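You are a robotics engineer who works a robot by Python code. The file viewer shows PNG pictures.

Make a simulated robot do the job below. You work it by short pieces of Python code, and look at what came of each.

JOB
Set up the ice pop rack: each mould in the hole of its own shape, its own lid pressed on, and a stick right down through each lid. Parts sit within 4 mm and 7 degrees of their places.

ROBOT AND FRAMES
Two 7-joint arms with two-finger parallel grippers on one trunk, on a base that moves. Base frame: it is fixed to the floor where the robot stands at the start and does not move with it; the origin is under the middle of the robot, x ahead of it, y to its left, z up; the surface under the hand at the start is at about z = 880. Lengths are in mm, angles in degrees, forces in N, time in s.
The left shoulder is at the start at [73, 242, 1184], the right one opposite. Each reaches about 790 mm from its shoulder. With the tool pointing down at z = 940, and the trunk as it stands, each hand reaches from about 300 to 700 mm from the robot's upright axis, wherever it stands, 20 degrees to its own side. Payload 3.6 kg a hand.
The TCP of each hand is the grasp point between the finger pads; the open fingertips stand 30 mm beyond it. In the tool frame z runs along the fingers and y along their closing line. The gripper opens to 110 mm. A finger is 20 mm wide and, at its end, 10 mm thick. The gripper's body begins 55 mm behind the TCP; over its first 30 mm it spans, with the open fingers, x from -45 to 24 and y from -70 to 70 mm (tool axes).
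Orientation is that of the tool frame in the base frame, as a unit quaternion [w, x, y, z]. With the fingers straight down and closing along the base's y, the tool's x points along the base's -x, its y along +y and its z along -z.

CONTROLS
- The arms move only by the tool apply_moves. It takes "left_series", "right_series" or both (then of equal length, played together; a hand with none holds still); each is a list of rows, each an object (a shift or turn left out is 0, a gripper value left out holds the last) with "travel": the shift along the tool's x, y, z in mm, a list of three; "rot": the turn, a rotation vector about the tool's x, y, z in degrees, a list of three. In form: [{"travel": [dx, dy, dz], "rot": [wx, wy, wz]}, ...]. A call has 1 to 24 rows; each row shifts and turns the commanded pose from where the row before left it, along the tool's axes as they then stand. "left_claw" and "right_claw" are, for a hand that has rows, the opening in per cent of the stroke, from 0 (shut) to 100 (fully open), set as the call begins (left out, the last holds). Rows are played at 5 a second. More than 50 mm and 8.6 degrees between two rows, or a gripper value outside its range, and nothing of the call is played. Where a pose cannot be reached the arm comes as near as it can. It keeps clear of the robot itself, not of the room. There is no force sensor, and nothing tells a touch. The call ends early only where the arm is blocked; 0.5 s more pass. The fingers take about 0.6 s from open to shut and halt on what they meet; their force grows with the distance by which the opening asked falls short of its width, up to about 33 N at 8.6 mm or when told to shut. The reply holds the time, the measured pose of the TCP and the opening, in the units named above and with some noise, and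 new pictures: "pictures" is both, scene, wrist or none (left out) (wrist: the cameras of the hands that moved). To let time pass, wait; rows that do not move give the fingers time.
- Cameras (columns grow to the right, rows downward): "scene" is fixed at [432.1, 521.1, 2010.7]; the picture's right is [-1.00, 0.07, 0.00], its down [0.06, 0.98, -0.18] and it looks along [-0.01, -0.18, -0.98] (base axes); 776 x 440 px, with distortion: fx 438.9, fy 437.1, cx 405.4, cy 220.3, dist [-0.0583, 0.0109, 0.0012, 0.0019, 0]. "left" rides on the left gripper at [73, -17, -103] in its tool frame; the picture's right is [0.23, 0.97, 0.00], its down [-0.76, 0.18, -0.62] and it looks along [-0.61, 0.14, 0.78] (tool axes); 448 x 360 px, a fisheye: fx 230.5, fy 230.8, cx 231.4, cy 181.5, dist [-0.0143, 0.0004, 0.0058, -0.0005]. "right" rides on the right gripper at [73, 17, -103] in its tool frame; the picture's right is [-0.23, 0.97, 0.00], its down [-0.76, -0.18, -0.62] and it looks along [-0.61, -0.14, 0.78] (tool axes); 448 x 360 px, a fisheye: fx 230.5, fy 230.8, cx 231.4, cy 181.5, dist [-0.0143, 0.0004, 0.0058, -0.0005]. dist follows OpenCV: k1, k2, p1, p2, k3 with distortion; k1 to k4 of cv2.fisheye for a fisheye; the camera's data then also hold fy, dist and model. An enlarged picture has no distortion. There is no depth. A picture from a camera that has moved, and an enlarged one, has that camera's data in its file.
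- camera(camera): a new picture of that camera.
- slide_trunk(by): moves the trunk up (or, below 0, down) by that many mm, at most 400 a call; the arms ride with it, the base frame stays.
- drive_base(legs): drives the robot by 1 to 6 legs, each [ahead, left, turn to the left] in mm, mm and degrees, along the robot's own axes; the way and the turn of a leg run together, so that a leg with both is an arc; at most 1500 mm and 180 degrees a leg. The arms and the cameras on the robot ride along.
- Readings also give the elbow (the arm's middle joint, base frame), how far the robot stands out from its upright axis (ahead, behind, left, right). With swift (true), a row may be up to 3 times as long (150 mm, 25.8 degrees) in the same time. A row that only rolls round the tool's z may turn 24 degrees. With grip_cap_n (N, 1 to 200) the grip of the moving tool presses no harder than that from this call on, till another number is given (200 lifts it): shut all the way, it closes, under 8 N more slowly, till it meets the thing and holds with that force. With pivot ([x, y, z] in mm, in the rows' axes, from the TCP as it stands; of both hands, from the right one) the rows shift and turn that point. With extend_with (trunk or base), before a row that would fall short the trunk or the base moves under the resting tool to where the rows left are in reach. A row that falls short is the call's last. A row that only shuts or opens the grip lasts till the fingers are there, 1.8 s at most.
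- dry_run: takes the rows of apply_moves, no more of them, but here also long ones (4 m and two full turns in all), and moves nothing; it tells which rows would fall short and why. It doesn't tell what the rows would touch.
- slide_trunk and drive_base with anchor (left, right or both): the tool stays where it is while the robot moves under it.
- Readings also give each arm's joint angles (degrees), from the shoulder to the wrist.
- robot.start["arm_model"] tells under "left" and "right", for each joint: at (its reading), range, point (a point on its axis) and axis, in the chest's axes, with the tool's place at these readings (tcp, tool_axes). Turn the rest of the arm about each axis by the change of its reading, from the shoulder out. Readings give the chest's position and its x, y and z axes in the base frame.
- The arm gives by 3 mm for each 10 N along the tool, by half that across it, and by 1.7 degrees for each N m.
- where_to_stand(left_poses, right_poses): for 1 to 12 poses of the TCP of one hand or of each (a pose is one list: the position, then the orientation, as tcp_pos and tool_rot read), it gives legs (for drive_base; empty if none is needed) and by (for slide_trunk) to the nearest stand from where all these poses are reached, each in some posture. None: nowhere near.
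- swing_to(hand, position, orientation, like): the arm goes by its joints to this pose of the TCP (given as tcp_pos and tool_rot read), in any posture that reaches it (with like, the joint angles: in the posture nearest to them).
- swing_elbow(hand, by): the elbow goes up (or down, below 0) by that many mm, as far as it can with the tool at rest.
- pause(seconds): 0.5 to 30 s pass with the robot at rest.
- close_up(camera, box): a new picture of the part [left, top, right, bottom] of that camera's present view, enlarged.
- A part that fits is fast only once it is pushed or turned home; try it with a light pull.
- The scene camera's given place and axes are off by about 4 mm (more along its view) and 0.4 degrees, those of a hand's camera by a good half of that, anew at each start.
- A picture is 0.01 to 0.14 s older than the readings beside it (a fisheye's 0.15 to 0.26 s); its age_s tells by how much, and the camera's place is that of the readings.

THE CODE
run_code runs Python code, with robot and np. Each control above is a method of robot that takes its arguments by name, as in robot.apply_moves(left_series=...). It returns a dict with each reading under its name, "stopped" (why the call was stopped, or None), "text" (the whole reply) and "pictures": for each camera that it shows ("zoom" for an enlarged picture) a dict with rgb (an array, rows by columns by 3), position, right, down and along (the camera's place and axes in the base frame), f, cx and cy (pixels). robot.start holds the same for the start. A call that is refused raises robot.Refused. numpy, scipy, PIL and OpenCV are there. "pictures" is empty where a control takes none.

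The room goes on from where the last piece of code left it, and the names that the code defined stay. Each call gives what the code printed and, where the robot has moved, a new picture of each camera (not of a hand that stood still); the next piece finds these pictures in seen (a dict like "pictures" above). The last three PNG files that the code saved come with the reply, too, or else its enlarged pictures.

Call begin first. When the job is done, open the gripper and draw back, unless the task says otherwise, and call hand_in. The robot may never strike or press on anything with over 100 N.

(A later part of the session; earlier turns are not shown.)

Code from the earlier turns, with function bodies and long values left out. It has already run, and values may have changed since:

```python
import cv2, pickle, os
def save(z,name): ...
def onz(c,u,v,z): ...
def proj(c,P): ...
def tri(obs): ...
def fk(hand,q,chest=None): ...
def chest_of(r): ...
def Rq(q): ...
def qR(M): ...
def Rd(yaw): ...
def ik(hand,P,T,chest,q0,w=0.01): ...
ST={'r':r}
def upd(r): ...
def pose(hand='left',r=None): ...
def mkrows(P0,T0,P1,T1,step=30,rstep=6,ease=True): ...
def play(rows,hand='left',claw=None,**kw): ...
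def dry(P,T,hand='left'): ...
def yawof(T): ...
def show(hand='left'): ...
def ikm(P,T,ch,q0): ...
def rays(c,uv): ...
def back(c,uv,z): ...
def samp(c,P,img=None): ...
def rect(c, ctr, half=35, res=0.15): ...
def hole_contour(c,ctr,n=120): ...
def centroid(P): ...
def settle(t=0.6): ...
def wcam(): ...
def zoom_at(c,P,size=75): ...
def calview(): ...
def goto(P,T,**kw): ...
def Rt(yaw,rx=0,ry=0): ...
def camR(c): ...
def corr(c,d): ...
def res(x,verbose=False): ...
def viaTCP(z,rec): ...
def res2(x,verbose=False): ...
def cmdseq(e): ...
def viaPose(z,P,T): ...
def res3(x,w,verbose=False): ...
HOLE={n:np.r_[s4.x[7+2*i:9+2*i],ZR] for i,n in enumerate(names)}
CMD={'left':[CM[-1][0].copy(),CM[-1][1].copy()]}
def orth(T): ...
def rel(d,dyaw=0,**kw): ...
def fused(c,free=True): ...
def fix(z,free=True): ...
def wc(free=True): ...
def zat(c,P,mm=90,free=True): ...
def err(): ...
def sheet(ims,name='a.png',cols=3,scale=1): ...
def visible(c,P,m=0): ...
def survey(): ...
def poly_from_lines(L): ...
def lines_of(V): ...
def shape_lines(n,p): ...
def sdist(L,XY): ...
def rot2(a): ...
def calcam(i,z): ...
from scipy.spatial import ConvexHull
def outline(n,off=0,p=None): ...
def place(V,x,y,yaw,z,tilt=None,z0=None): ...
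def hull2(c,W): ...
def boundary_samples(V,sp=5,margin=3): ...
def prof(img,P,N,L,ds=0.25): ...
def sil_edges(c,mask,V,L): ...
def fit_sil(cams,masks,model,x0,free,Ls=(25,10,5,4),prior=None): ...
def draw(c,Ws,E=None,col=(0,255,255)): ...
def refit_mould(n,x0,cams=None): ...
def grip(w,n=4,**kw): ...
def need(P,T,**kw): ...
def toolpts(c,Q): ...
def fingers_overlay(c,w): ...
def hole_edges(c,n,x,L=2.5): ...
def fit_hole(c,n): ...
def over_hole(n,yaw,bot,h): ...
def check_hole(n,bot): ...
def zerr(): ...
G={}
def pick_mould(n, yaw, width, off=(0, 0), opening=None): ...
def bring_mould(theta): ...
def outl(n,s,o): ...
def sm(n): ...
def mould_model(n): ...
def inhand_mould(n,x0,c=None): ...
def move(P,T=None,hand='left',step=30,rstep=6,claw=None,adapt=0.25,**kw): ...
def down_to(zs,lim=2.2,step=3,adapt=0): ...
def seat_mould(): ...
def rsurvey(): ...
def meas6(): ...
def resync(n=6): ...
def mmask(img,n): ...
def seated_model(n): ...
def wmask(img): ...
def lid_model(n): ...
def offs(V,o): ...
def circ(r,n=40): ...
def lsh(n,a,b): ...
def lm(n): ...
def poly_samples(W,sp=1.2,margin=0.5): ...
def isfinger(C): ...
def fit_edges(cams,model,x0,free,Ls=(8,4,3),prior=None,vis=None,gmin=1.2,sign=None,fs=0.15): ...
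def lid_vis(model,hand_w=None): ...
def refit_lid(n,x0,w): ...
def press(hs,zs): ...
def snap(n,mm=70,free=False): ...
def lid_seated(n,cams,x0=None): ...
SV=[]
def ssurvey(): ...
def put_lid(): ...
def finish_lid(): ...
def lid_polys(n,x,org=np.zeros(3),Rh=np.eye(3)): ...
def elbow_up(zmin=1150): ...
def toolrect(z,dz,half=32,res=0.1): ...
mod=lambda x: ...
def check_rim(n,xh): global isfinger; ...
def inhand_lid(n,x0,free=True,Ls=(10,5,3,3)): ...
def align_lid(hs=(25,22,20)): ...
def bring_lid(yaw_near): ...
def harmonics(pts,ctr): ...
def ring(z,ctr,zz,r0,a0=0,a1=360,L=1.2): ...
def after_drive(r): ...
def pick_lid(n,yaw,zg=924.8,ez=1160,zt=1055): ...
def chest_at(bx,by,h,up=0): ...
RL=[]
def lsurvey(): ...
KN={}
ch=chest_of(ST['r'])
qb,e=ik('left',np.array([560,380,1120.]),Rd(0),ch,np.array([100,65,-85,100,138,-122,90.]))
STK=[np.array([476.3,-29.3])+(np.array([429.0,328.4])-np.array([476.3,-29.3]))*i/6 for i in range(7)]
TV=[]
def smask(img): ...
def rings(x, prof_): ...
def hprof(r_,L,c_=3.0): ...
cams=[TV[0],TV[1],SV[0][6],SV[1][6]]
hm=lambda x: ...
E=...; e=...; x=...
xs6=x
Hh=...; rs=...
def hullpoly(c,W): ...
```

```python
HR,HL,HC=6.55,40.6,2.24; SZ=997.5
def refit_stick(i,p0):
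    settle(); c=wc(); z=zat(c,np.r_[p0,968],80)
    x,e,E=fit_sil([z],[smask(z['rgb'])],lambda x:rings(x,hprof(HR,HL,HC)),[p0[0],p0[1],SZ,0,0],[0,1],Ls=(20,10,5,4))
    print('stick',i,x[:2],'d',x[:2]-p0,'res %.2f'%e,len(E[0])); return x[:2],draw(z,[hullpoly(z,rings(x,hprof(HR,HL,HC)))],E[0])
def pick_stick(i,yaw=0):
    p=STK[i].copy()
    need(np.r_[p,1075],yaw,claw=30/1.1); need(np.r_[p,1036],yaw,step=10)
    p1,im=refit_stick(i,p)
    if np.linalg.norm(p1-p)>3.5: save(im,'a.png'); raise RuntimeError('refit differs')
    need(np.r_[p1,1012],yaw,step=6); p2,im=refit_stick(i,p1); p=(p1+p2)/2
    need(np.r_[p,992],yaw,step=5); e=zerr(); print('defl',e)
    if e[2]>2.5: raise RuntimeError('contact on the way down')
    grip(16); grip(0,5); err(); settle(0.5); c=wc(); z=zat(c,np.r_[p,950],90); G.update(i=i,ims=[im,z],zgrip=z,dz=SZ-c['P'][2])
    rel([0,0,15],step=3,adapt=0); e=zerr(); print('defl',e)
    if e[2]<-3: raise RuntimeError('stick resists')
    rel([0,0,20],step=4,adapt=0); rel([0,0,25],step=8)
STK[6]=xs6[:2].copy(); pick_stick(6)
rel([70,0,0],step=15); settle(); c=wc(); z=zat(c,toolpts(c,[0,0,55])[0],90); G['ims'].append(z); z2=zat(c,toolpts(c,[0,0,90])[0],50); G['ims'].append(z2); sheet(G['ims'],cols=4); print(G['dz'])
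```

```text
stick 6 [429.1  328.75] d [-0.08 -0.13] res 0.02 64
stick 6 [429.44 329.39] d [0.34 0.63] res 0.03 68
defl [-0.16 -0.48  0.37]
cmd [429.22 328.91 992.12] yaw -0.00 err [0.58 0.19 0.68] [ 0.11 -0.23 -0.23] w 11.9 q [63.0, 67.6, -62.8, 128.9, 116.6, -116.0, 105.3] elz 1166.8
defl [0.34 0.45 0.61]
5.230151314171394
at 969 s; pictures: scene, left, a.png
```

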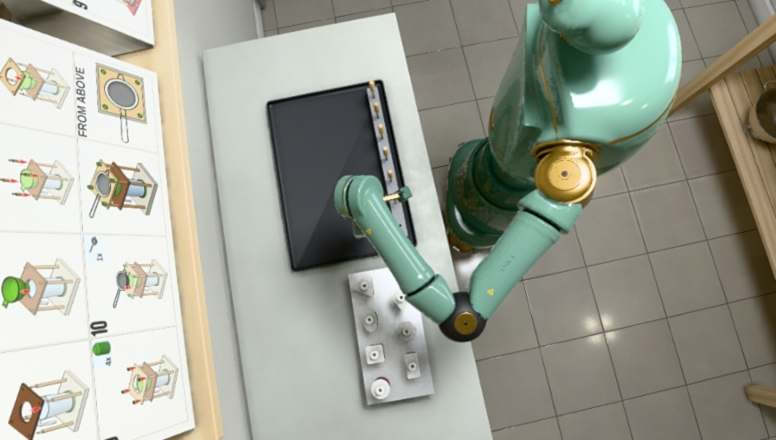

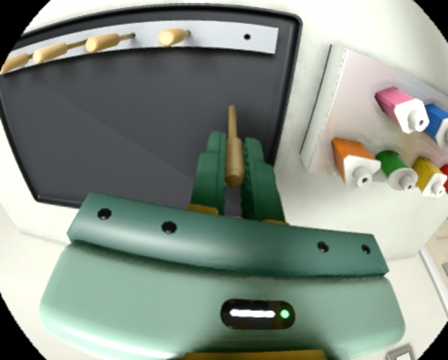

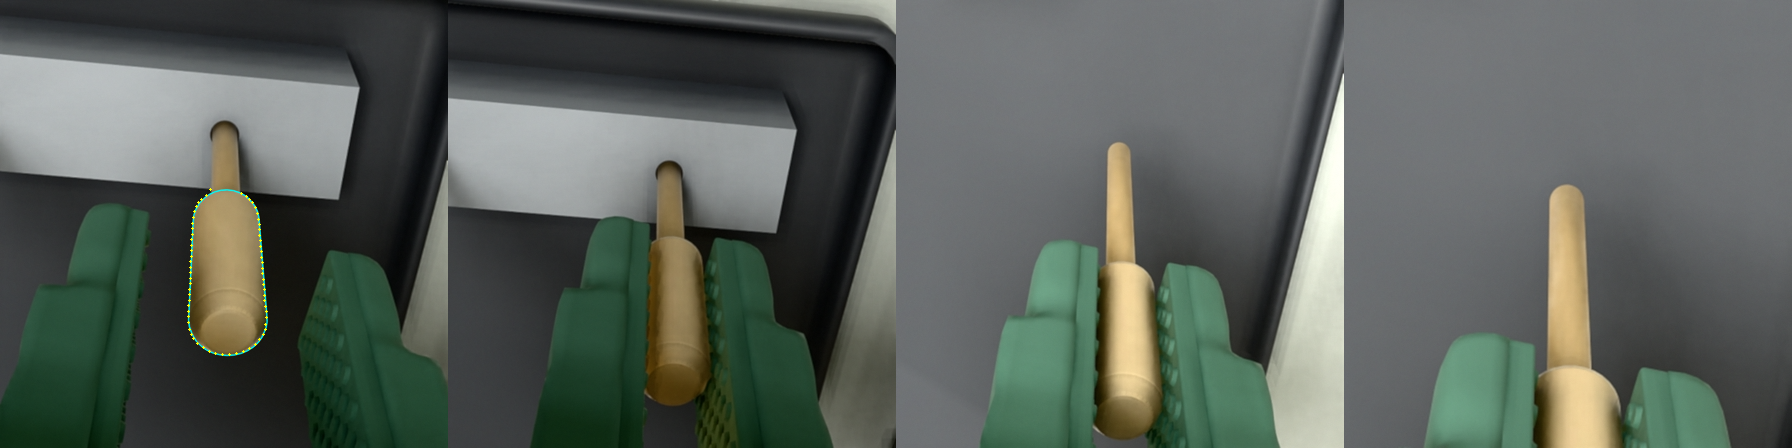

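```python
def inhand(z,W): return z['P']+W@(z['T']@Rd(0).T).T
def sprof(L,r_=3.0): return [(HL+10,r_)]+[(L-r_+r_*np.sin(t),max(r_*np.cos(t),0.05)) for t in np.radians([0,20,40,60,80,90])]
def fit_stick(zh,zt,dz,L=None):
    xh,e,E1=fit_sil([zh],[smask(zh['rgb'])],lambda x:inhand(zh,rings(x,hprof(HR,HL,HC))),[0,0,dz,0,0],[0,1],Ls=(12,6,4),prior=np.array([.1,.5,0,0,0]))
    if L is None: x,e2,E=fit_sil([zt],[smask(zt['rgb'])],lambda x:inhand(zt,rings(x,sprof(x[5],x[6]))),[*xh[:3],0,0,110,3],[4,5,6],Ls=(20,10,5,4))
    else: x,e2,E=fit_sil([zt],[smask(zt['rgb'])],lambda x:inhand(zt,rings(x,sprof(x[5],x[6]))),[*xh[:3],0,0,L,3],[3,4,6],Ls=(20,10,5,4))
    tip=np.array([x[0]+x[3]*x[5]/100,x[1]+x[4]*x[5]/100,x[2]-x[5]])
    print('handle',xh[:3],'res %.2f'%e,len(E1[0]),'shaft',x[3:],'res %.2f'%e2,'tip',tip)
    return x,tip,[draw(zh,[hullpoly(zh,inhand(zh,rings(xh,hprof(HR,HL,HC))))],E1[0]),draw(zt,[hullpoly(zt,inhand(zt,rings(x,sprof(x[5],x[6]))))],E[0])]
x,tip,ims=fit_stick(G['ims'][2],G['ims'][3],G['dz'])
zg=G['zgrip']; print('holder hole in hand',(onz(zg,669-448,173,913.9)-zg['P'])@(zg['T']@Rd(0).T))
sheet(ims,scale=1.8)
```

```text
handle [0.22 0.19 5.23] res 0.02 13 shaft [  0.    -0.02 115.28   3.04] res 0.03 tip [   0.22    0.17 -110.05]
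holder hole in hand [ -0.6   -0.18 -78.37]
at 969 s; pictures: a.png
```

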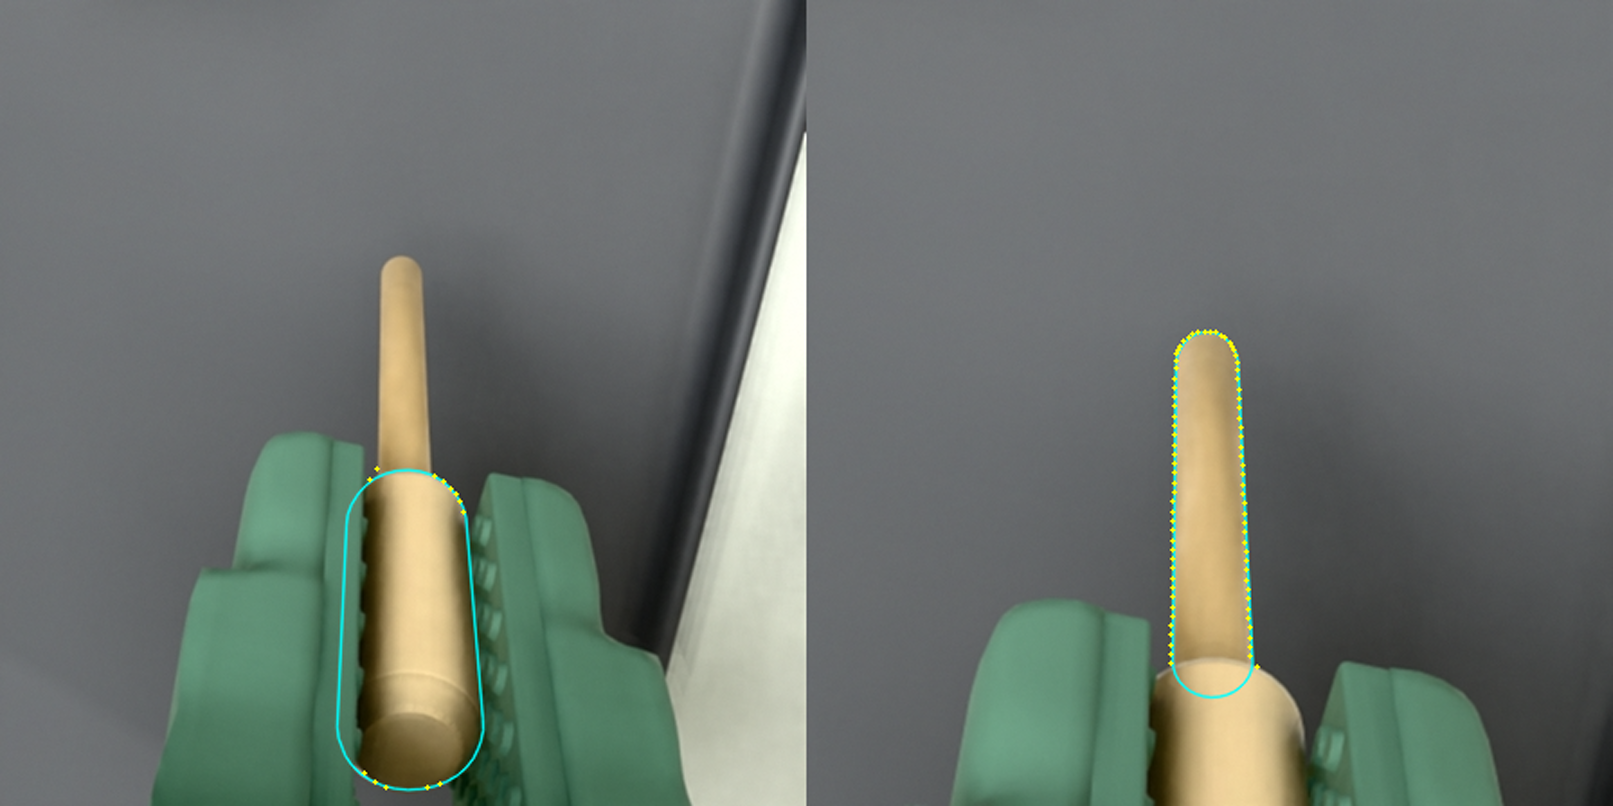

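```python
SL=113.2; KT=990.3
def stick_tip():
    settle(); c=wc(); zh=zat(c,toolpts(c,[0,0,55])[0],90); zt=zat(c,toolpts(c,[0,0,90])[0],50)
    x,tip,ims=fit_stick(zh,zt,G['dz'],L=114.3); G['sx']=x; G['tip']=np.array([tip[0],tip[1],G['dz']-SL]); return ims
def check_knob(n):
    settle(); c=wc(); z=zat(c,np.r_[KN[n][:2],KT-5],60); mod=lambda x:lid_polys(n,x); v0=lid_vis(mod,12)
    eqs=[hull2(z,inhand(z,rings(G['sx'],sprof(114.3))))[1],hull2(z,inhand(z,rings(G['sx'],hprof(HR,HL,HC))))[1]]
    def vis(c,k,P3,p,N,x):
        ok=v0(c,k,P3,p,N,x)
        for eq in eqs: ok&=(p@eq[:,:2].T+eq[:,2]).max(1)>5
        return ok
    x0=np.r_[KN[n][:3],KT-14.1,0,0]; best=None
    for dx,dy in ((0,0),(.7,.7),(-.7,.7),(.7,-.7),(-.7,-.7)):
        x,e,E=fit_edges([z],mod,x0+[dx,dy,0,0,0,0],[0,1,4,5] if n=='round' else [0,1,2,4,5],Ls=(6,4,3),vis=vis,prior=np.array([.1,.1,.3,1,.5,.5]),gmin=0.8)
        sc=(e+0.05)/len(E[0])
        if best is None or sc<best[0]: best=(sc,x,e,E)
    _,x,e,E=best; K=mod(x)[3].mean(0); B=inhand(z,G['tip'][None])[0]; d=K[:2]-B[:2]
    print('knob',n,K,'tilt',x[4:6],'n',len(E[0]),'res %.2f'%e,'tip h %.1f'%(B[2]-KT),'need',d,'ideal',CMD['left'][0][:2]+d)
    u,v=proj(z,K)[0]; im=draw(z,mod(x),E[0]); return d,im,z
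def bring_stick(n,yaw=5):
    tip=G['tip']; xy=KN[n][:2]-rot2(yaw)@tip[:2]; G['n']=n; G['z0']=KT-tip[2]   # TCP height with the tip level with the knob's top
    P=CMD['left'][0]; need([P[0],P[1],G['z0']+22],yawof(CMD['left'][1]),step=15)
    need(np.r_[xy,G['z0']+22],yaw); need(np.r_[xy,G['z0']+14],yaw,step=4); err()
    d,im,z=check_knob(n); ideal=[CMD['left'][0][:2]+d]; G['ims']=[im]
    for h in (11,8,5):
        move(np.r_[np.mean(ideal,0),G['z0']+h],step=3,adapt=0); d,im,z=check_knob(n); ideal.append(CMD['left'][0][:2]+d)
    G['xy']=np.mean(ideal,0); G['ims']+=[im,z]; print('ideal',G['xy'],'sd',np.std(ideal,0))
stick_tip(); bring_stick('round'); sheet(G['ims'],scale=1.4)
```

```text
handle [0.22 0.19 5.23] res 0.02 13 shaft [ -0.3   -0.09 114.3    3.03] res 0.03 tip [  -0.13    0.09 -109.07]
cmd [ 500.37  711.34 1112.44] yaw 5.00 err [ 0.33 -0.04  1.16] [ 0.22  0.24 -0.19] w 11.9 q [80.2, 81.8, -54.2, 61.5, 128.4, -135.1, 41.4] elz 1231.8
knob round [500.49 711.21 990.3 ] tilt [-0.63  1.17] n 99 res 0.18 tip h 14.7 need [ 0.45 -0.51] ideal [500.82 710.83]
knob round [500.3  711.65 990.3 ] tilt [-0.61  1.15] n 101 res 0.17 tip h 11.2 need [-0.27  0.08] ideal [500.55 710.9 ]
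knob round [501.04 711.87 990.28] tilt [-1.49  3.02] n 98 res 0.13 tip h 7.7 need [0.28 0.91] ideal [500.96 711.78]
knob round [500.96 712.01 990.28] tilt [-1.27  3.  ] n 102 res 0.14 tip h 5.1 need [0.22 0.85] ideal [500.99 712.02]
ideal [500.83 711.38] sd [0.18 0.53]
at 980 s; pictures: scene, left, a.png
```

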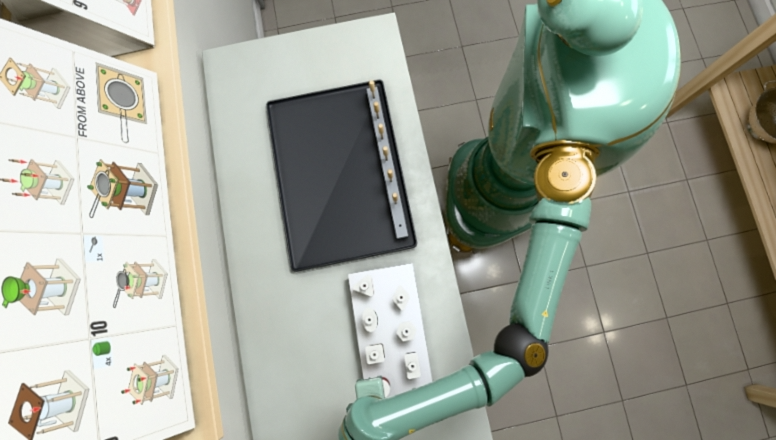

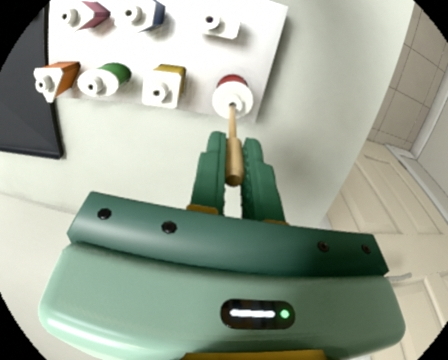

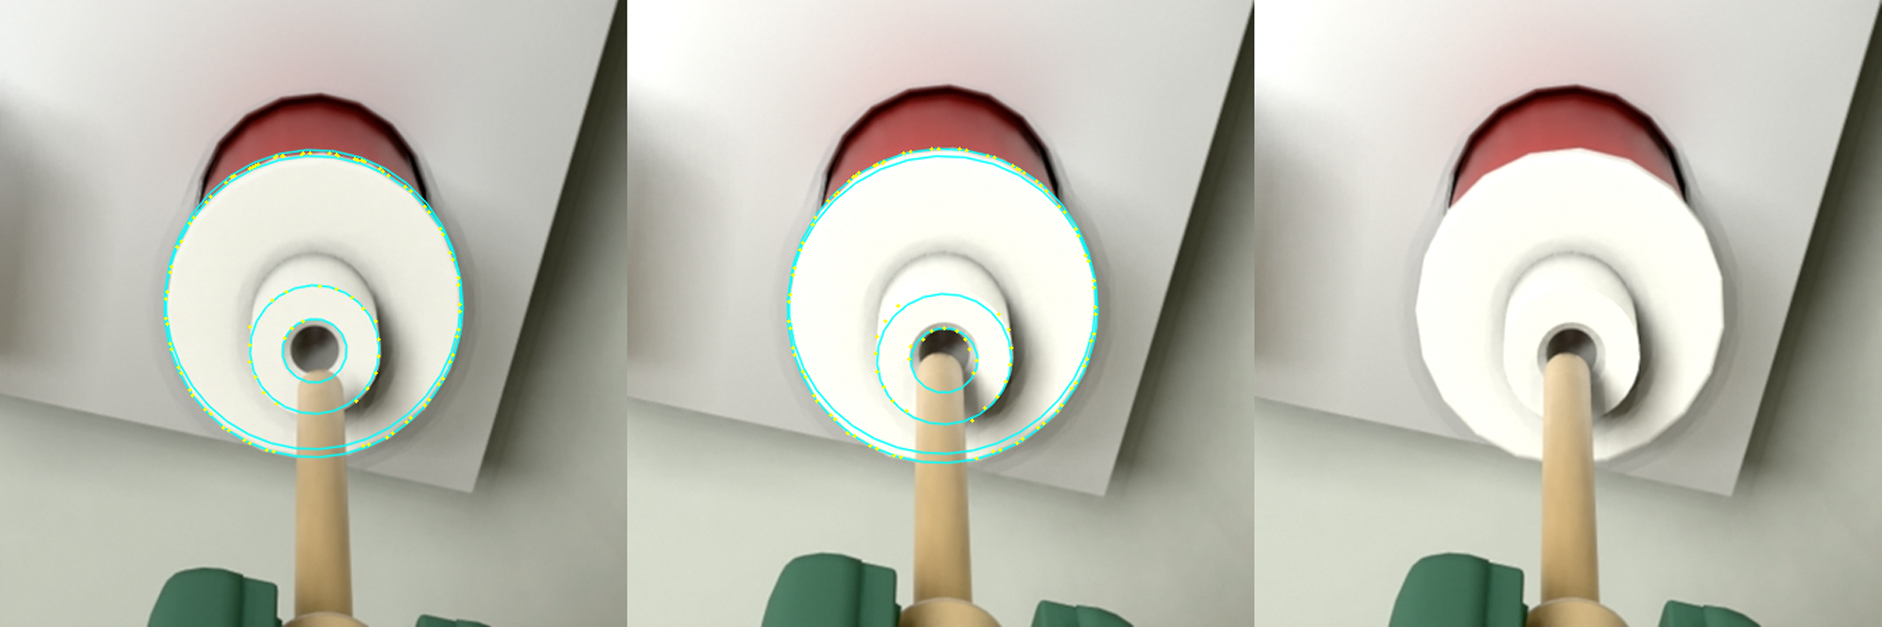

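```python
rows=[]
for n in HOLE:
    for v in RL:
        if n not in v: continue
        c=v[n]; K=lid_polys(n,KN[n])[3].mean(0); ang=np.degrees(np.arccos((c['position']-K)[2]/np.linalg.norm(c['position']-K)))
        if ang>33: continue
        x,e,E=fit_edges([c],lambda x:[place(circ(x[2],20),x[0],x[1],0,KT-1.2)],[K[0],K[1],3.45],range(3),Ls=(6,4,3),sign=[1],gmin=4)
        x2,e2,E2=fit_edges([c],lambda y:[place(circ(4.45,20),y[0],y[1],0,KT),place(circ(8.95,30),y[0],y[1],0,KT)],x[:2],range(2),Ls=(2.5,2))
        u=(K-c['position'])[:2]; u/=np.linalg.norm(u)
        rows.append([ang,x[2],e,(x2-x[:2])@u,e2])
rows=np.array(rows); print(rows[np.argsort(rows[:,0])])
```

```text
[[ 5.92  3.39  0.01  0.03  0.19]
 [16.03  3.41  0.    0.    0.15]
 [17.05  3.39  0.01 -0.02  0.12]
 [17.08  3.39  0.01  0.21  0.08]
 [17.8   3.4   0.01 -0.02  0.1 ]
 [17.9   3.39  0.01  0.01  0.14]
 [19.    3.4   0.01  0.07  0.16]
 [19.    3.39  0.   -0.02  0.13]
 [20.6   3.41  0.01  0.2   0.09]
 [20.91  3.41  0.01  0.07  0.14]
 [22.67  3.4   0.01  0.17  0.14]
 [23.83  3.39  0.01  0.13  0.18]
 [26.41  3.4   0.01  0.01  0.13]
 [27.22  3.42  0.01  0.19  0.19]
 [28.    3.4   0.    0.19  0.22]
 [28.51  3.4   0.    0.15  0.16]
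 [29.3   3.38  0.01  0.08  0.11]
 [31.68  3.38  0.    0.1   0.13]
 [32.45  3.37  0.01  0.18  0.14]]
at 980 s; pictures: none, as the robot has not moved
```

```python
def check_knob(n):
    settle(); c=wc(); z=zat(c,np.r_[KN[n][:2],KT-5],60)
    eq=hull2(z,inhand(z,rings(G['sx'],sprof(114.3))))[1]
    vis=lambda c,k,P3,p,N,x:(p@eq[:,:2].T+eq[:,2]).max(1)>4.5
    mod=lambda x:[place(circ(3.4,36),x[0],x[1],0,KT-1.0)]; best=None; K0=lid_polys(n,KN[n])[3].mean(0)[:2]
    for dx,dy in ((0,0),(1,1),(-1,1),(1,-1),(-1,-1)):
        x,e,E=fit_edges([z],mod,K0+[dx,dy],[0,1],Ls=(7,4,2),vis=vis,sign=[1],gmin=6)
        sc=(e+0.02)/max(1,len(E[0]))**2
        if best is None or sc<best[0]: best=(sc,x,e,E)
    _,x,e,E=best; B=inhand(z,G['tip'][None])[0]; d=x-B[:2]
    print('knob',n,x,'n',len(E[0]),'res %.2f'%e,'tip h %.1f'%(B[2]-KT),'need',d,'ideal',CMD['left'][0][:2]+d)
    return d,draw(z,mod(x),E[0]),z
def align_stick(hs=(14,11,8,6)):
    n=G['n']; ideal=[]
    for h in hs:
        xy=np.mean(ideal,0) if ideal else CMD['left'][0][:2]
        move(np.r_[xy,G['z0']+h],step=3,adapt=0); d,im,z=check_knob(n); ideal.append(CMD['left'][0][:2]+d)
    G['xy']=np.mean(ideal,0); G['ims']=[im]; print('ideal',G['xy'],'sd',np.std(ideal,0))
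def bring_stick(n,yaw=5):
    tip=G['tip']; xy=KN[n][:2]-rot2(yaw)@tip[:2]; G['n']=n; G['z0']=KT-tip[2]
    P=CMD['left'][0]; need([P[0],P[1],G['z0']+22],yawof(CMD['left'][1]),step=15)
    need(np.r_[xy,G['z0']+22],yaw); need(np.r_[xy,G['z0']+17],yaw,step=4); err(); align_stick()
def ksnap(n,mm=60,dz=0):
    settle(0.5); c=wc(False); return zat(c,np.r_[KN[n][:2],KT-5+dz],mm,False)
align_stick((12,9,7)); z0=G['z0']; n='round'
move(np.r_[G['xy'],z0+3],step=2,adapt=0)
for h in (0,-3,-6,-10):
    ok=down_to([z0+h],lim=2.2,step=1.5); G['ims'].append(ksnap(n))
    if not ok: break
sheet(G['ims'],cols=3)
```

```text
knob round [500.21 711.16] n 26 res 0.02 tip h 11.4 need [0.26 0.01] ideal [501.04 711.18]
knob round [500.21 711.28] n 24 res 0.02 tip h 8.3 need [-0.58 -0.13] ideal [500.46 711.06]
knob round [501.   711.84] n 22 res 0.01 tip h 7.0 need [-0.09 -0.04] ideal [500.66 711.08]
ideal [500.72 711.11] sd [0.24 0.05]
z 1098.2698486858285 defl [0.88 0.53 0.26]
z 1095.2698486858285 defl [-0.23  0.61  0.95]
z 1092.2698486858285 defl [1.06 0.41 0.03]
z 1088.2698486858285 defl [1.02 0.4  0.5 ]
at 992 s; pictures: scene, left, a.png
```

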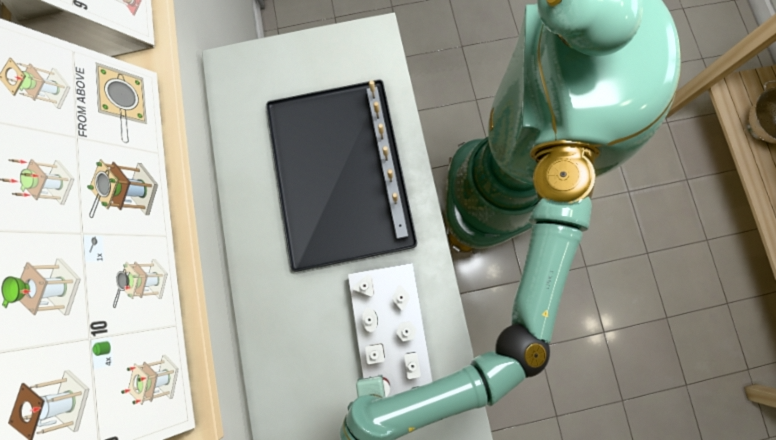

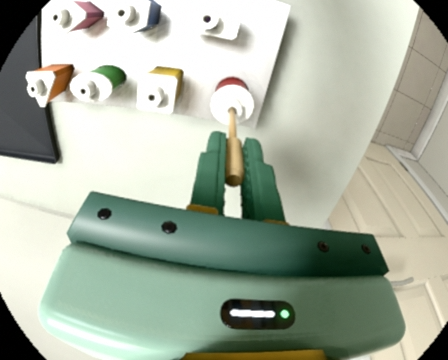

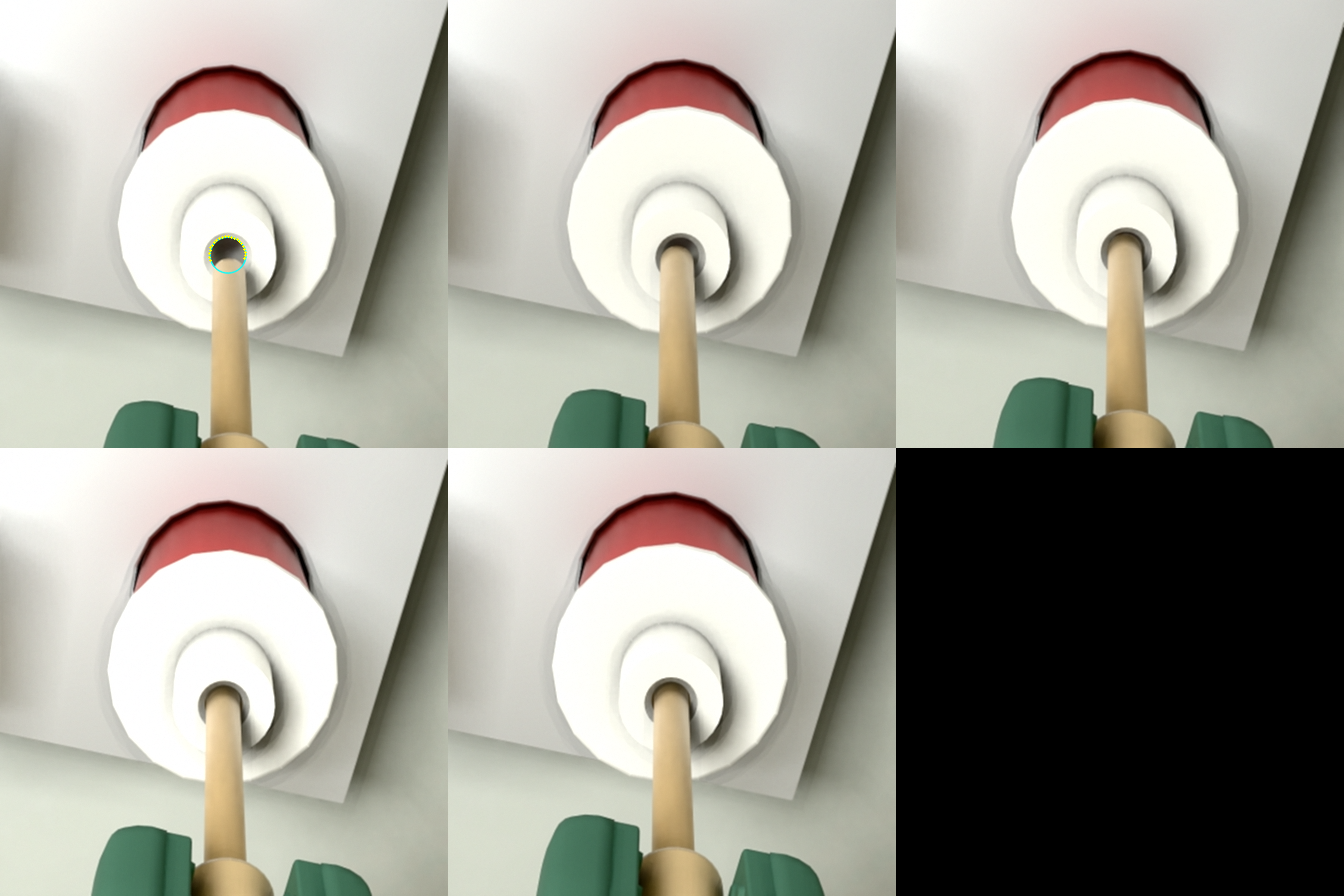

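```python
settle(0.5); err()
zs=KT+HL-G['dz']; print('expected seat',zs)
ok=down_to([z0-16,z0-23,z0-30,z0-40,z0-50,z0-60,zs+6,zs+3],lim=2.5,step=2.5)
G['ims']=[ksnap(n,70,10)]
if ok:
    press([0,-2,-4],zs); G['ims'].append(ksnap(n,70,10))
sheet(G['ims'],scale=1.6)
```

```text
cmd [ 500.72  711.11 1088.27] yaw 5.00 err [0.58 0.49 0.43] [ 0.11  0.12 -0.19] w 11.9 q [75.7, 82.8, -54.9, 62.6, 126.1, -127.5, 37.1] elz 1224.2
expected seat 1025.6698486858286
z 1082.2698486858285 defl [ 0.45  0.82 -0.61]
z 1075.2698486858285 defl [ 0.99  0.41 -0.48]
z 1068.2698486858285 defl [1.32 0.36 0.47]
z 1058.2698486858285 defl [-0.23 -0.28 -0.37]
z 1048.2698486858285 defl [0.34 0.13 0.18]
z 1038.2698486858285 defl [ 0.93  0.54 -0.37]
z 1031.6698486858286 defl [ 0.93  0.94 -0.5 ]
z 1028.6698486858286 defl [ 0.24  0.31 -1.12]
cmd +0.0 real -0.44 force~-1 N lat [ 0.36 -0.06] w 11.9
cmd -2.0 real -1.75 force~1 N lat [1.05 0.28] w 11.9
cmd -4.0 real -1.91 force~7 N lat [1.36 0.45] w 11.9
at 1006 s; pictures: scene, left, a.png
```

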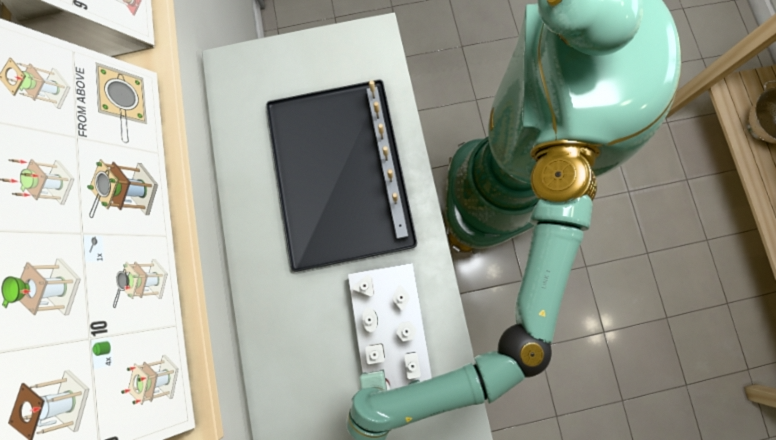

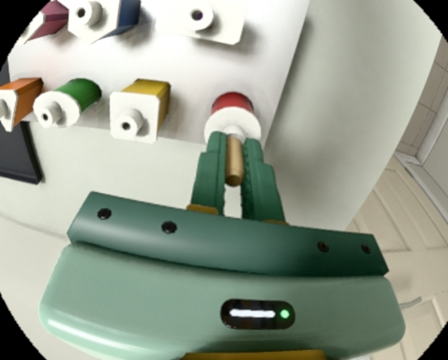

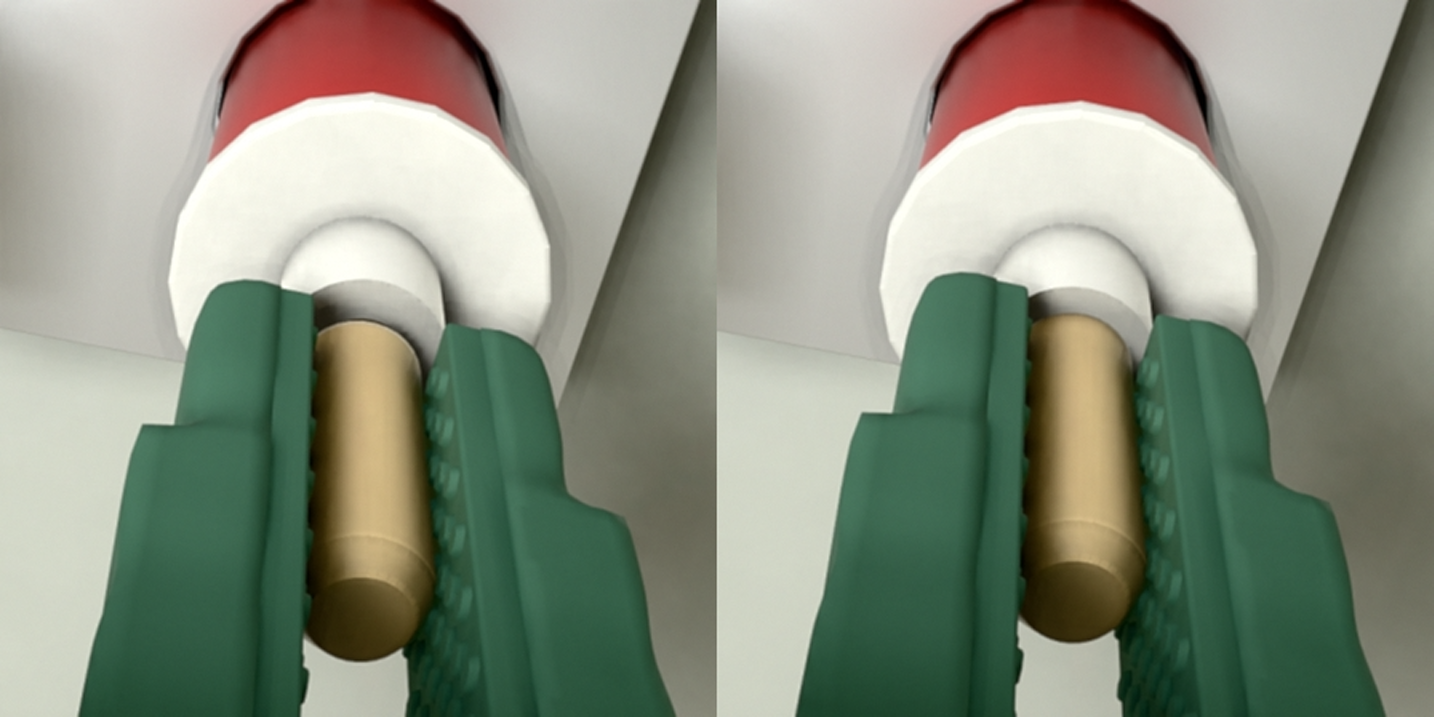

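```python
press([-6,-7.5,-4,-2],zs)
def release_stick():
    n=G['n']; grip(14,3); grip(28,3); rel([0,0,25],step=5,adapt=0); rel([0,0,30],step=10)
    settle(); c=wc(); G['after']=zat(c,np.r_[KN[n][:2],1000],85); rel([0,0,10])
release_stick(); a=G['after']
def to_tray():
    need([540,420,1100],0); q=ST['r']['left_joint angles']; print('q',q)
    if q[0]<55: raise RuntimeError('posture')
    elbow_up(1235)
def fetch(i,n):
    to_tray(); need([500,max(STK[i][1],60),1080],0)
    pick_stick(i); rel([70,0,0],step=15); ims=stick_tip(); 
    if np.linalg.norm(G['tip'][:2])>4: sheet(ims); raise RuntimeError('stick askew')
    P=CMD['left'][0]; need([P[0],P[1],1122],0,step=15); need([500,400,1122],3); bring_stick(n); G['ims']=ims+G['ims']
fetch(5,'rect'); sheet([a]+G['ims'],cols=4)
```

```text
cmd -6.0 real -1.94 force~14 N lat [0.66 0.68] w 11.9
cmd -7.5 real -1.92 force~19 N lat [0.72 0.67] w 11.9
cmd -4.0 real -1.95 force~7 N lat [0.61 0.69] w 11.9
cmd -2.0 real -1.86 force~0 N lat [0.64 0.8 ] w 11.9
q [83.2, 66.4, -62.0, 99.6, 137.9, -135.5, 91.3]
elbow 1212.1 -> [307.2, 580.1, 1229.4] [93.2, 68.0, -74.9, 99.5, 136.5, -128.1, 85.8]
stick 5 [437.29 269.01] d [0.41 0.23] res 0.05 64
stick 5 [437.62 269.25] d [0.33 0.24] res 0.04 68
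defl [-0.03 -0.31 -0.04]
cmd [437.44 269.03 991.99] yaw -0.00 err [ 0.16 -1.03 -0.39] [-0.34  0.   -0.23] w 11.2 q [82.9, 58.1, -84.1, 126.3, 115.9, -108.7, 111.3] elz 1187.4
defl [-0.29 -0.37 -0.19]
handle [-1.08 -0.01  5.77] res 0.03 14 shaft [  0.05   0.17 114.3    3.02] res 0.02 tip [  -1.02    0.19 -108.53]
cmd [ 425.96  665.39 1114.45] yaw 5.00 err [ 1.84 -0.49 -0.65] [-0.12  0.22 -0.3 ] w 11.2 q [97.0, 99.4, -77.2, 90.7, 137.6, -130.4, 52.3] elz 1234.5
knob rect [424.31 665.75] n 29 res 0.02 tip h 14.0 need [-0.54  0.27] ideal [425.42 665.66]
knob rect [424.76 665.71] n 24 res 0.02 tip h 11.3 need [0.45 0.16] ideal [425.87 665.83]
knob rect [425.18 665.87] n 22 res 0.01 tip h 7.5 need [0.46 0.01] ideal [426.11 665.75]
knob rect [424.53 665.37] n 22 res 0.01 tip h 5.9 need [ 0.1  -0.02] ideal [425.9  665.73]
ideal [425.83 665.74] sd [0.25 0.06]
at 1051 s; pictures: scene, left, a.png
```

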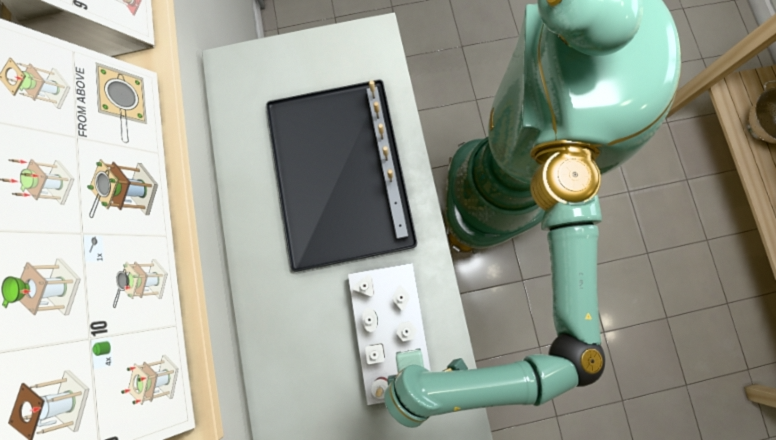

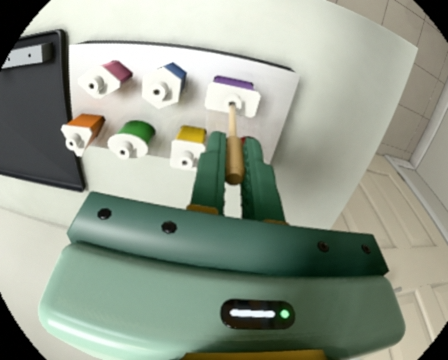

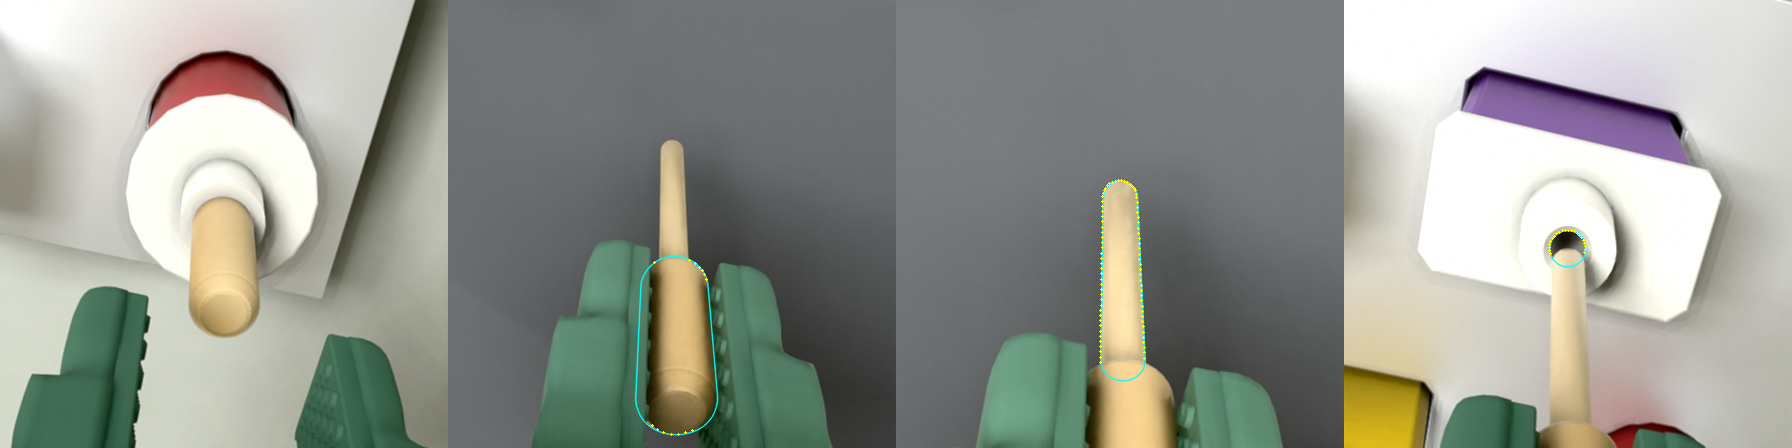

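```python
def insert_stick():
    n,z0=G['n'],G['z0']; zs=KT+HL-G['dz']-1.5
    move(np.r_[G['xy'],z0+3],step=2,adapt=0)
    if not down_to([z0,z0-3,z0-6,z0-10],lim=2.3,step=1.5): save(ksnap(n),'a.png'); raise RuntimeError('tip did not enter')
    if not down_to([z0-16,z0-23,z0-30,z0-40,z0-50,z0-60,zs+6,zs+3],lim=2.6,step=2.5): save(ksnap(n),'a.png'); raise RuntimeError('stick binds')
    r_=press([0,-2,-4,-6],zs); G['seat']=ksnap(n,70,10)
    if abs(r_[-1]-r_[-2])>1.2 or abs(r_[-1])>2.5: save(G['seat'],'a.png'); raise RuntimeError('no clear stop')
    press([-2.5,r_[-1]],zs)
insert_stick(); release_stick(); a=[G['seat'],G['after']]
fetch(4,'sq'); sheet(a+G['ims'][1:],cols=4)
```

```text
z 1097.7295770350443 defl [ 0.34  0.44 -0.64]
z 1094.7295770350443 defl [0.05 0.88 0.96]
z 1091.7295770350443 defl [ 0.08 -0.08  1.16]
z 1087.7295770350443 defl [0.48 0.7  0.93]
z 1081.7295770350443 defl [ 0.21  0.41 -0.81]
z 1074.7295770350443 defl [ 0.67  0.6  -0.91]
z 1067.7295770350443 defl [ 0.42 -0.06  0.1 ]
z 1057.7295770350443 defl [-1.13  0.3  -0.56]
z 1047.7295770350443 defl [ 0.09  1.06 -0.77]
z 1037.7295770350443 defl [ 0.16  0.3  -0.5 ]
z 1029.6295770350443 defl [ 1.   -0.65 -0.14]
z 1026.6295770350443 defl [ 0.39 -0.44  0.17]
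cmd +0.0 real +1.10 force~4 N lat [0.3  0.23] w 11.2
cmd -2.0 real +1.12 force~10 N lat [0.52 0.34] w 11.2
cmd -4.0 real +0.94 force~16 N lat [-0.45 -0.23] w 11.2
cmd -6.0 real +0.43 force~21 N lat [-0.41 -0.26] w 11.2
cmd -2.5 real +0.43 force~10 N lat [-0.31 -0.26] w 11.2
cmd +0.4 real +0.00 force~-1 N lat [-0.86  0.51] w 11.2
q [97.4, 68.3, -79.8, 99.7, 136.6, -126.1, 85.1]
stick 4 [445.22 210.12] d [0.46 0.95] res 0.03 64
stick 4 [445.73 209.54] d [ 0.51 -0.57] res 0.05 68
defl [ 0.01 -0.06 -0.06]
cmd [445.48 209.81 991.98] yaw -0.00 err [ 0.72 -0.91 -0.18] [0.   0.11 0.11] w 11.8 q [86.6, 46.3, -88.0, 120.8, 116.3, -108.1, 118.0] elz 1190.6
defl [ 0.27 -0.65 -1.31]
handle [-0.38  0.3   5.63] res 0.06 14 shaft [ -0.13  -0.06 114.3    3.05] res 0.03 tip [  -0.53    0.23 -108.67]
cmd [ 508.45  633.98 1114.64] yaw 5.00 err [-0.85  0.32 -0.44] [-0.1  -0.23 -0.19] w 11.8 q [97.2, 84.4, -77.2, 79.1, 134.3, -129.8, 55.0] elz 1238.0
knob sq [508.15 633.96] n 30 res 0.03 tip h 14.3 need [-0.27 -0.58] ideal [508.18 633.4 ]
knob sq [508.18 633.44] n 25 res 0.01 tip h 11.2 need [0.13 0.03] ideal [508.31 633.43]
knob sq [508.28 633.72] n 22 res 0.01 tip h 8.2 need [0.57 0.  ] ideal [508.81 633.42]
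knob sq [508.5  633.51] n 22 res 0.01 tip h 6.4 need [ 0.15 -0.06] ideal [508.59 633.35]
ideal [508.47 633.4 ] sd [0.25 0.03]
at 1114 s; pictures: scene, left, a.png
```

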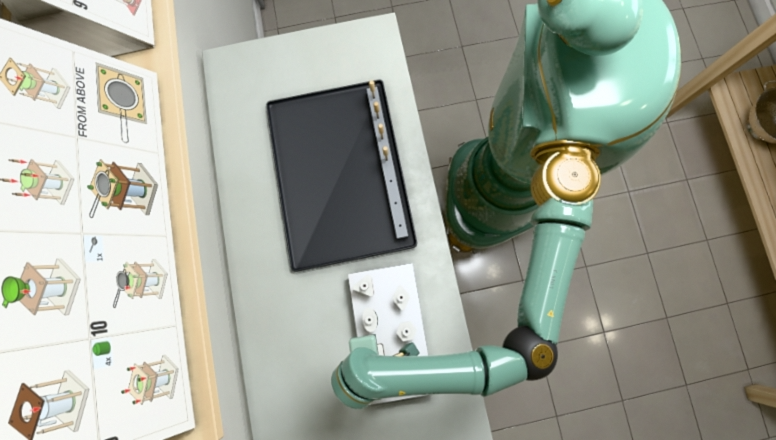

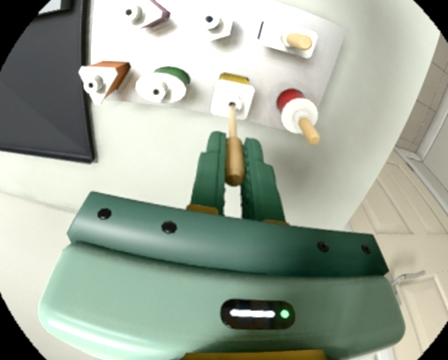

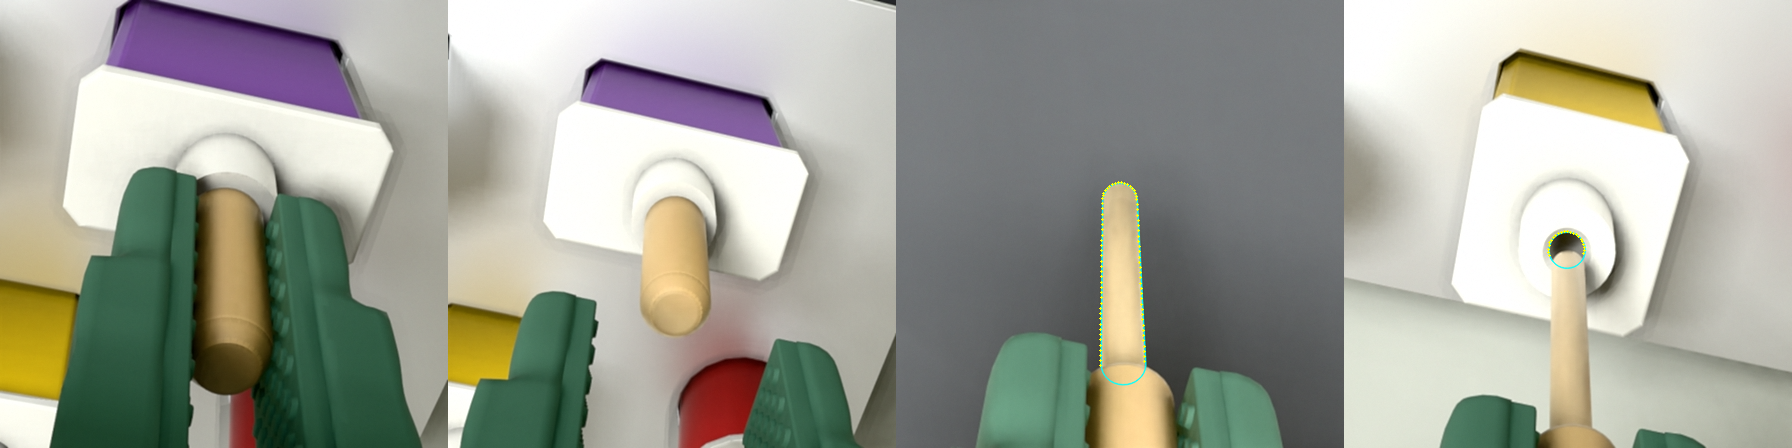

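```python
insert_stick(); release_stick(); a=[G['seat'],G['after']]
fetch(3,'hex'); sheet(a+G['ims'][1:],cols=4)
```

```text
z 1097.867783207441 defl [ 0.22  0.13 -0.74]
z 1094.867783207441 defl [ 0.03  0.29 -0.25]
z 1091.867783207441 defl [0.23 0.13 0.37]
z 1087.867783207441 defl [-0.3   0.84  0.35]
z 1081.867783207441 defl [-0.88  0.68 -0.39]
z 1074.867783207441 defl [-0.14 -0.66  0.78]
z 1067.867783207441 defl [0.62 0.85 0.03]
z 1057.867783207441 defl [ 0.11  0.28 -0.8 ]
z 1047.867783207441 defl [ 0.03  0.56 -0.7 ]
z 1037.867783207441 defl [ 0.37  0.09 -0.15]
z 1029.767783207441 defl [ 0.42  0.12 -0.95]
z 1026.767783207441 defl [ 0.67 -0.05 -0.28]
cmd +0.0 real -0.12 force~-0 N lat [-0.57  0.53] w 11.8
cmd -2.0 real -0.56 force~5 N lat [ 0.02 -0.24] w 11.8
cmd -4.0 real -0.68 force~11 N lat [0.05 0.09] w 11.8
cmd -6.0 real -0.69 force~18 N lat [0.01 0.16] w 11.8
cmd -2.5 real -0.66 force~6 N lat [0.13 0.19] w 11.8
cmd -0.7 real -0.22 force~2 N lat [0.65 0.  ] w 11.8
q [100.0, 68.7, -83.2, 99.9, 136.0, -124.0, 83.8]
stick 3 [452.84 150.62] d [0.19 1.07] res 0.02 64
stick 3 [452.94 150.15] d [ 0.1  -0.48] res 0.02 68
defl [-0.14 -0.23 -0.96]
cmd [452.84 150.31 991.68] yaw -0.00 err [0.16 0.09 0.02] [ 0.23 -0.23  0.11] w 11.7 q [92.6, 34.8, -93.7, 114.0, 117.1, -104.0, 121.2] elz 1207.8
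defl [-0.56  0.04 -0.62]
handle [0.41 0.24 5.51] res 0.03 9 shaft [ -0.43  -0.11 114.3    3.04] res 0.04 tip [  -0.08    0.11 -108.79]
cmd [ 431.9   588.16 1114.98] yaw 5.00 err [-0.1   1.44  1.12] [ 0.22  0.12 -0.07] w 11.7 q [105.9, 97.6, -85.0, 104.7, 140.5, -131.8, 69.3] elz 1232.3
knob hex [431.85 587.5 ] n 29 res 0.02 tip h 13.3 need [-0.2 -0.6] ideal [431.7  587.56]
knob hex [431.25 588.19] n 24 res 0.01 tip h 10.2 need [0.28 0.33] ideal [431.98 587.88]
knob hex [431.93 587.85] n 23 res 0.01 tip h 7.6 need [-0.14  0.23] ideal [431.7  587.95]
knob hex [431.8  587.97] n 22 res 0.01 tip h 5.6 need [-0.35 -0.73] ideal [431.45 587.06]
ideal [431.71 587.61] sd [0.19 0.35]
at 1177 s; pictures: scene, left, a.png
```

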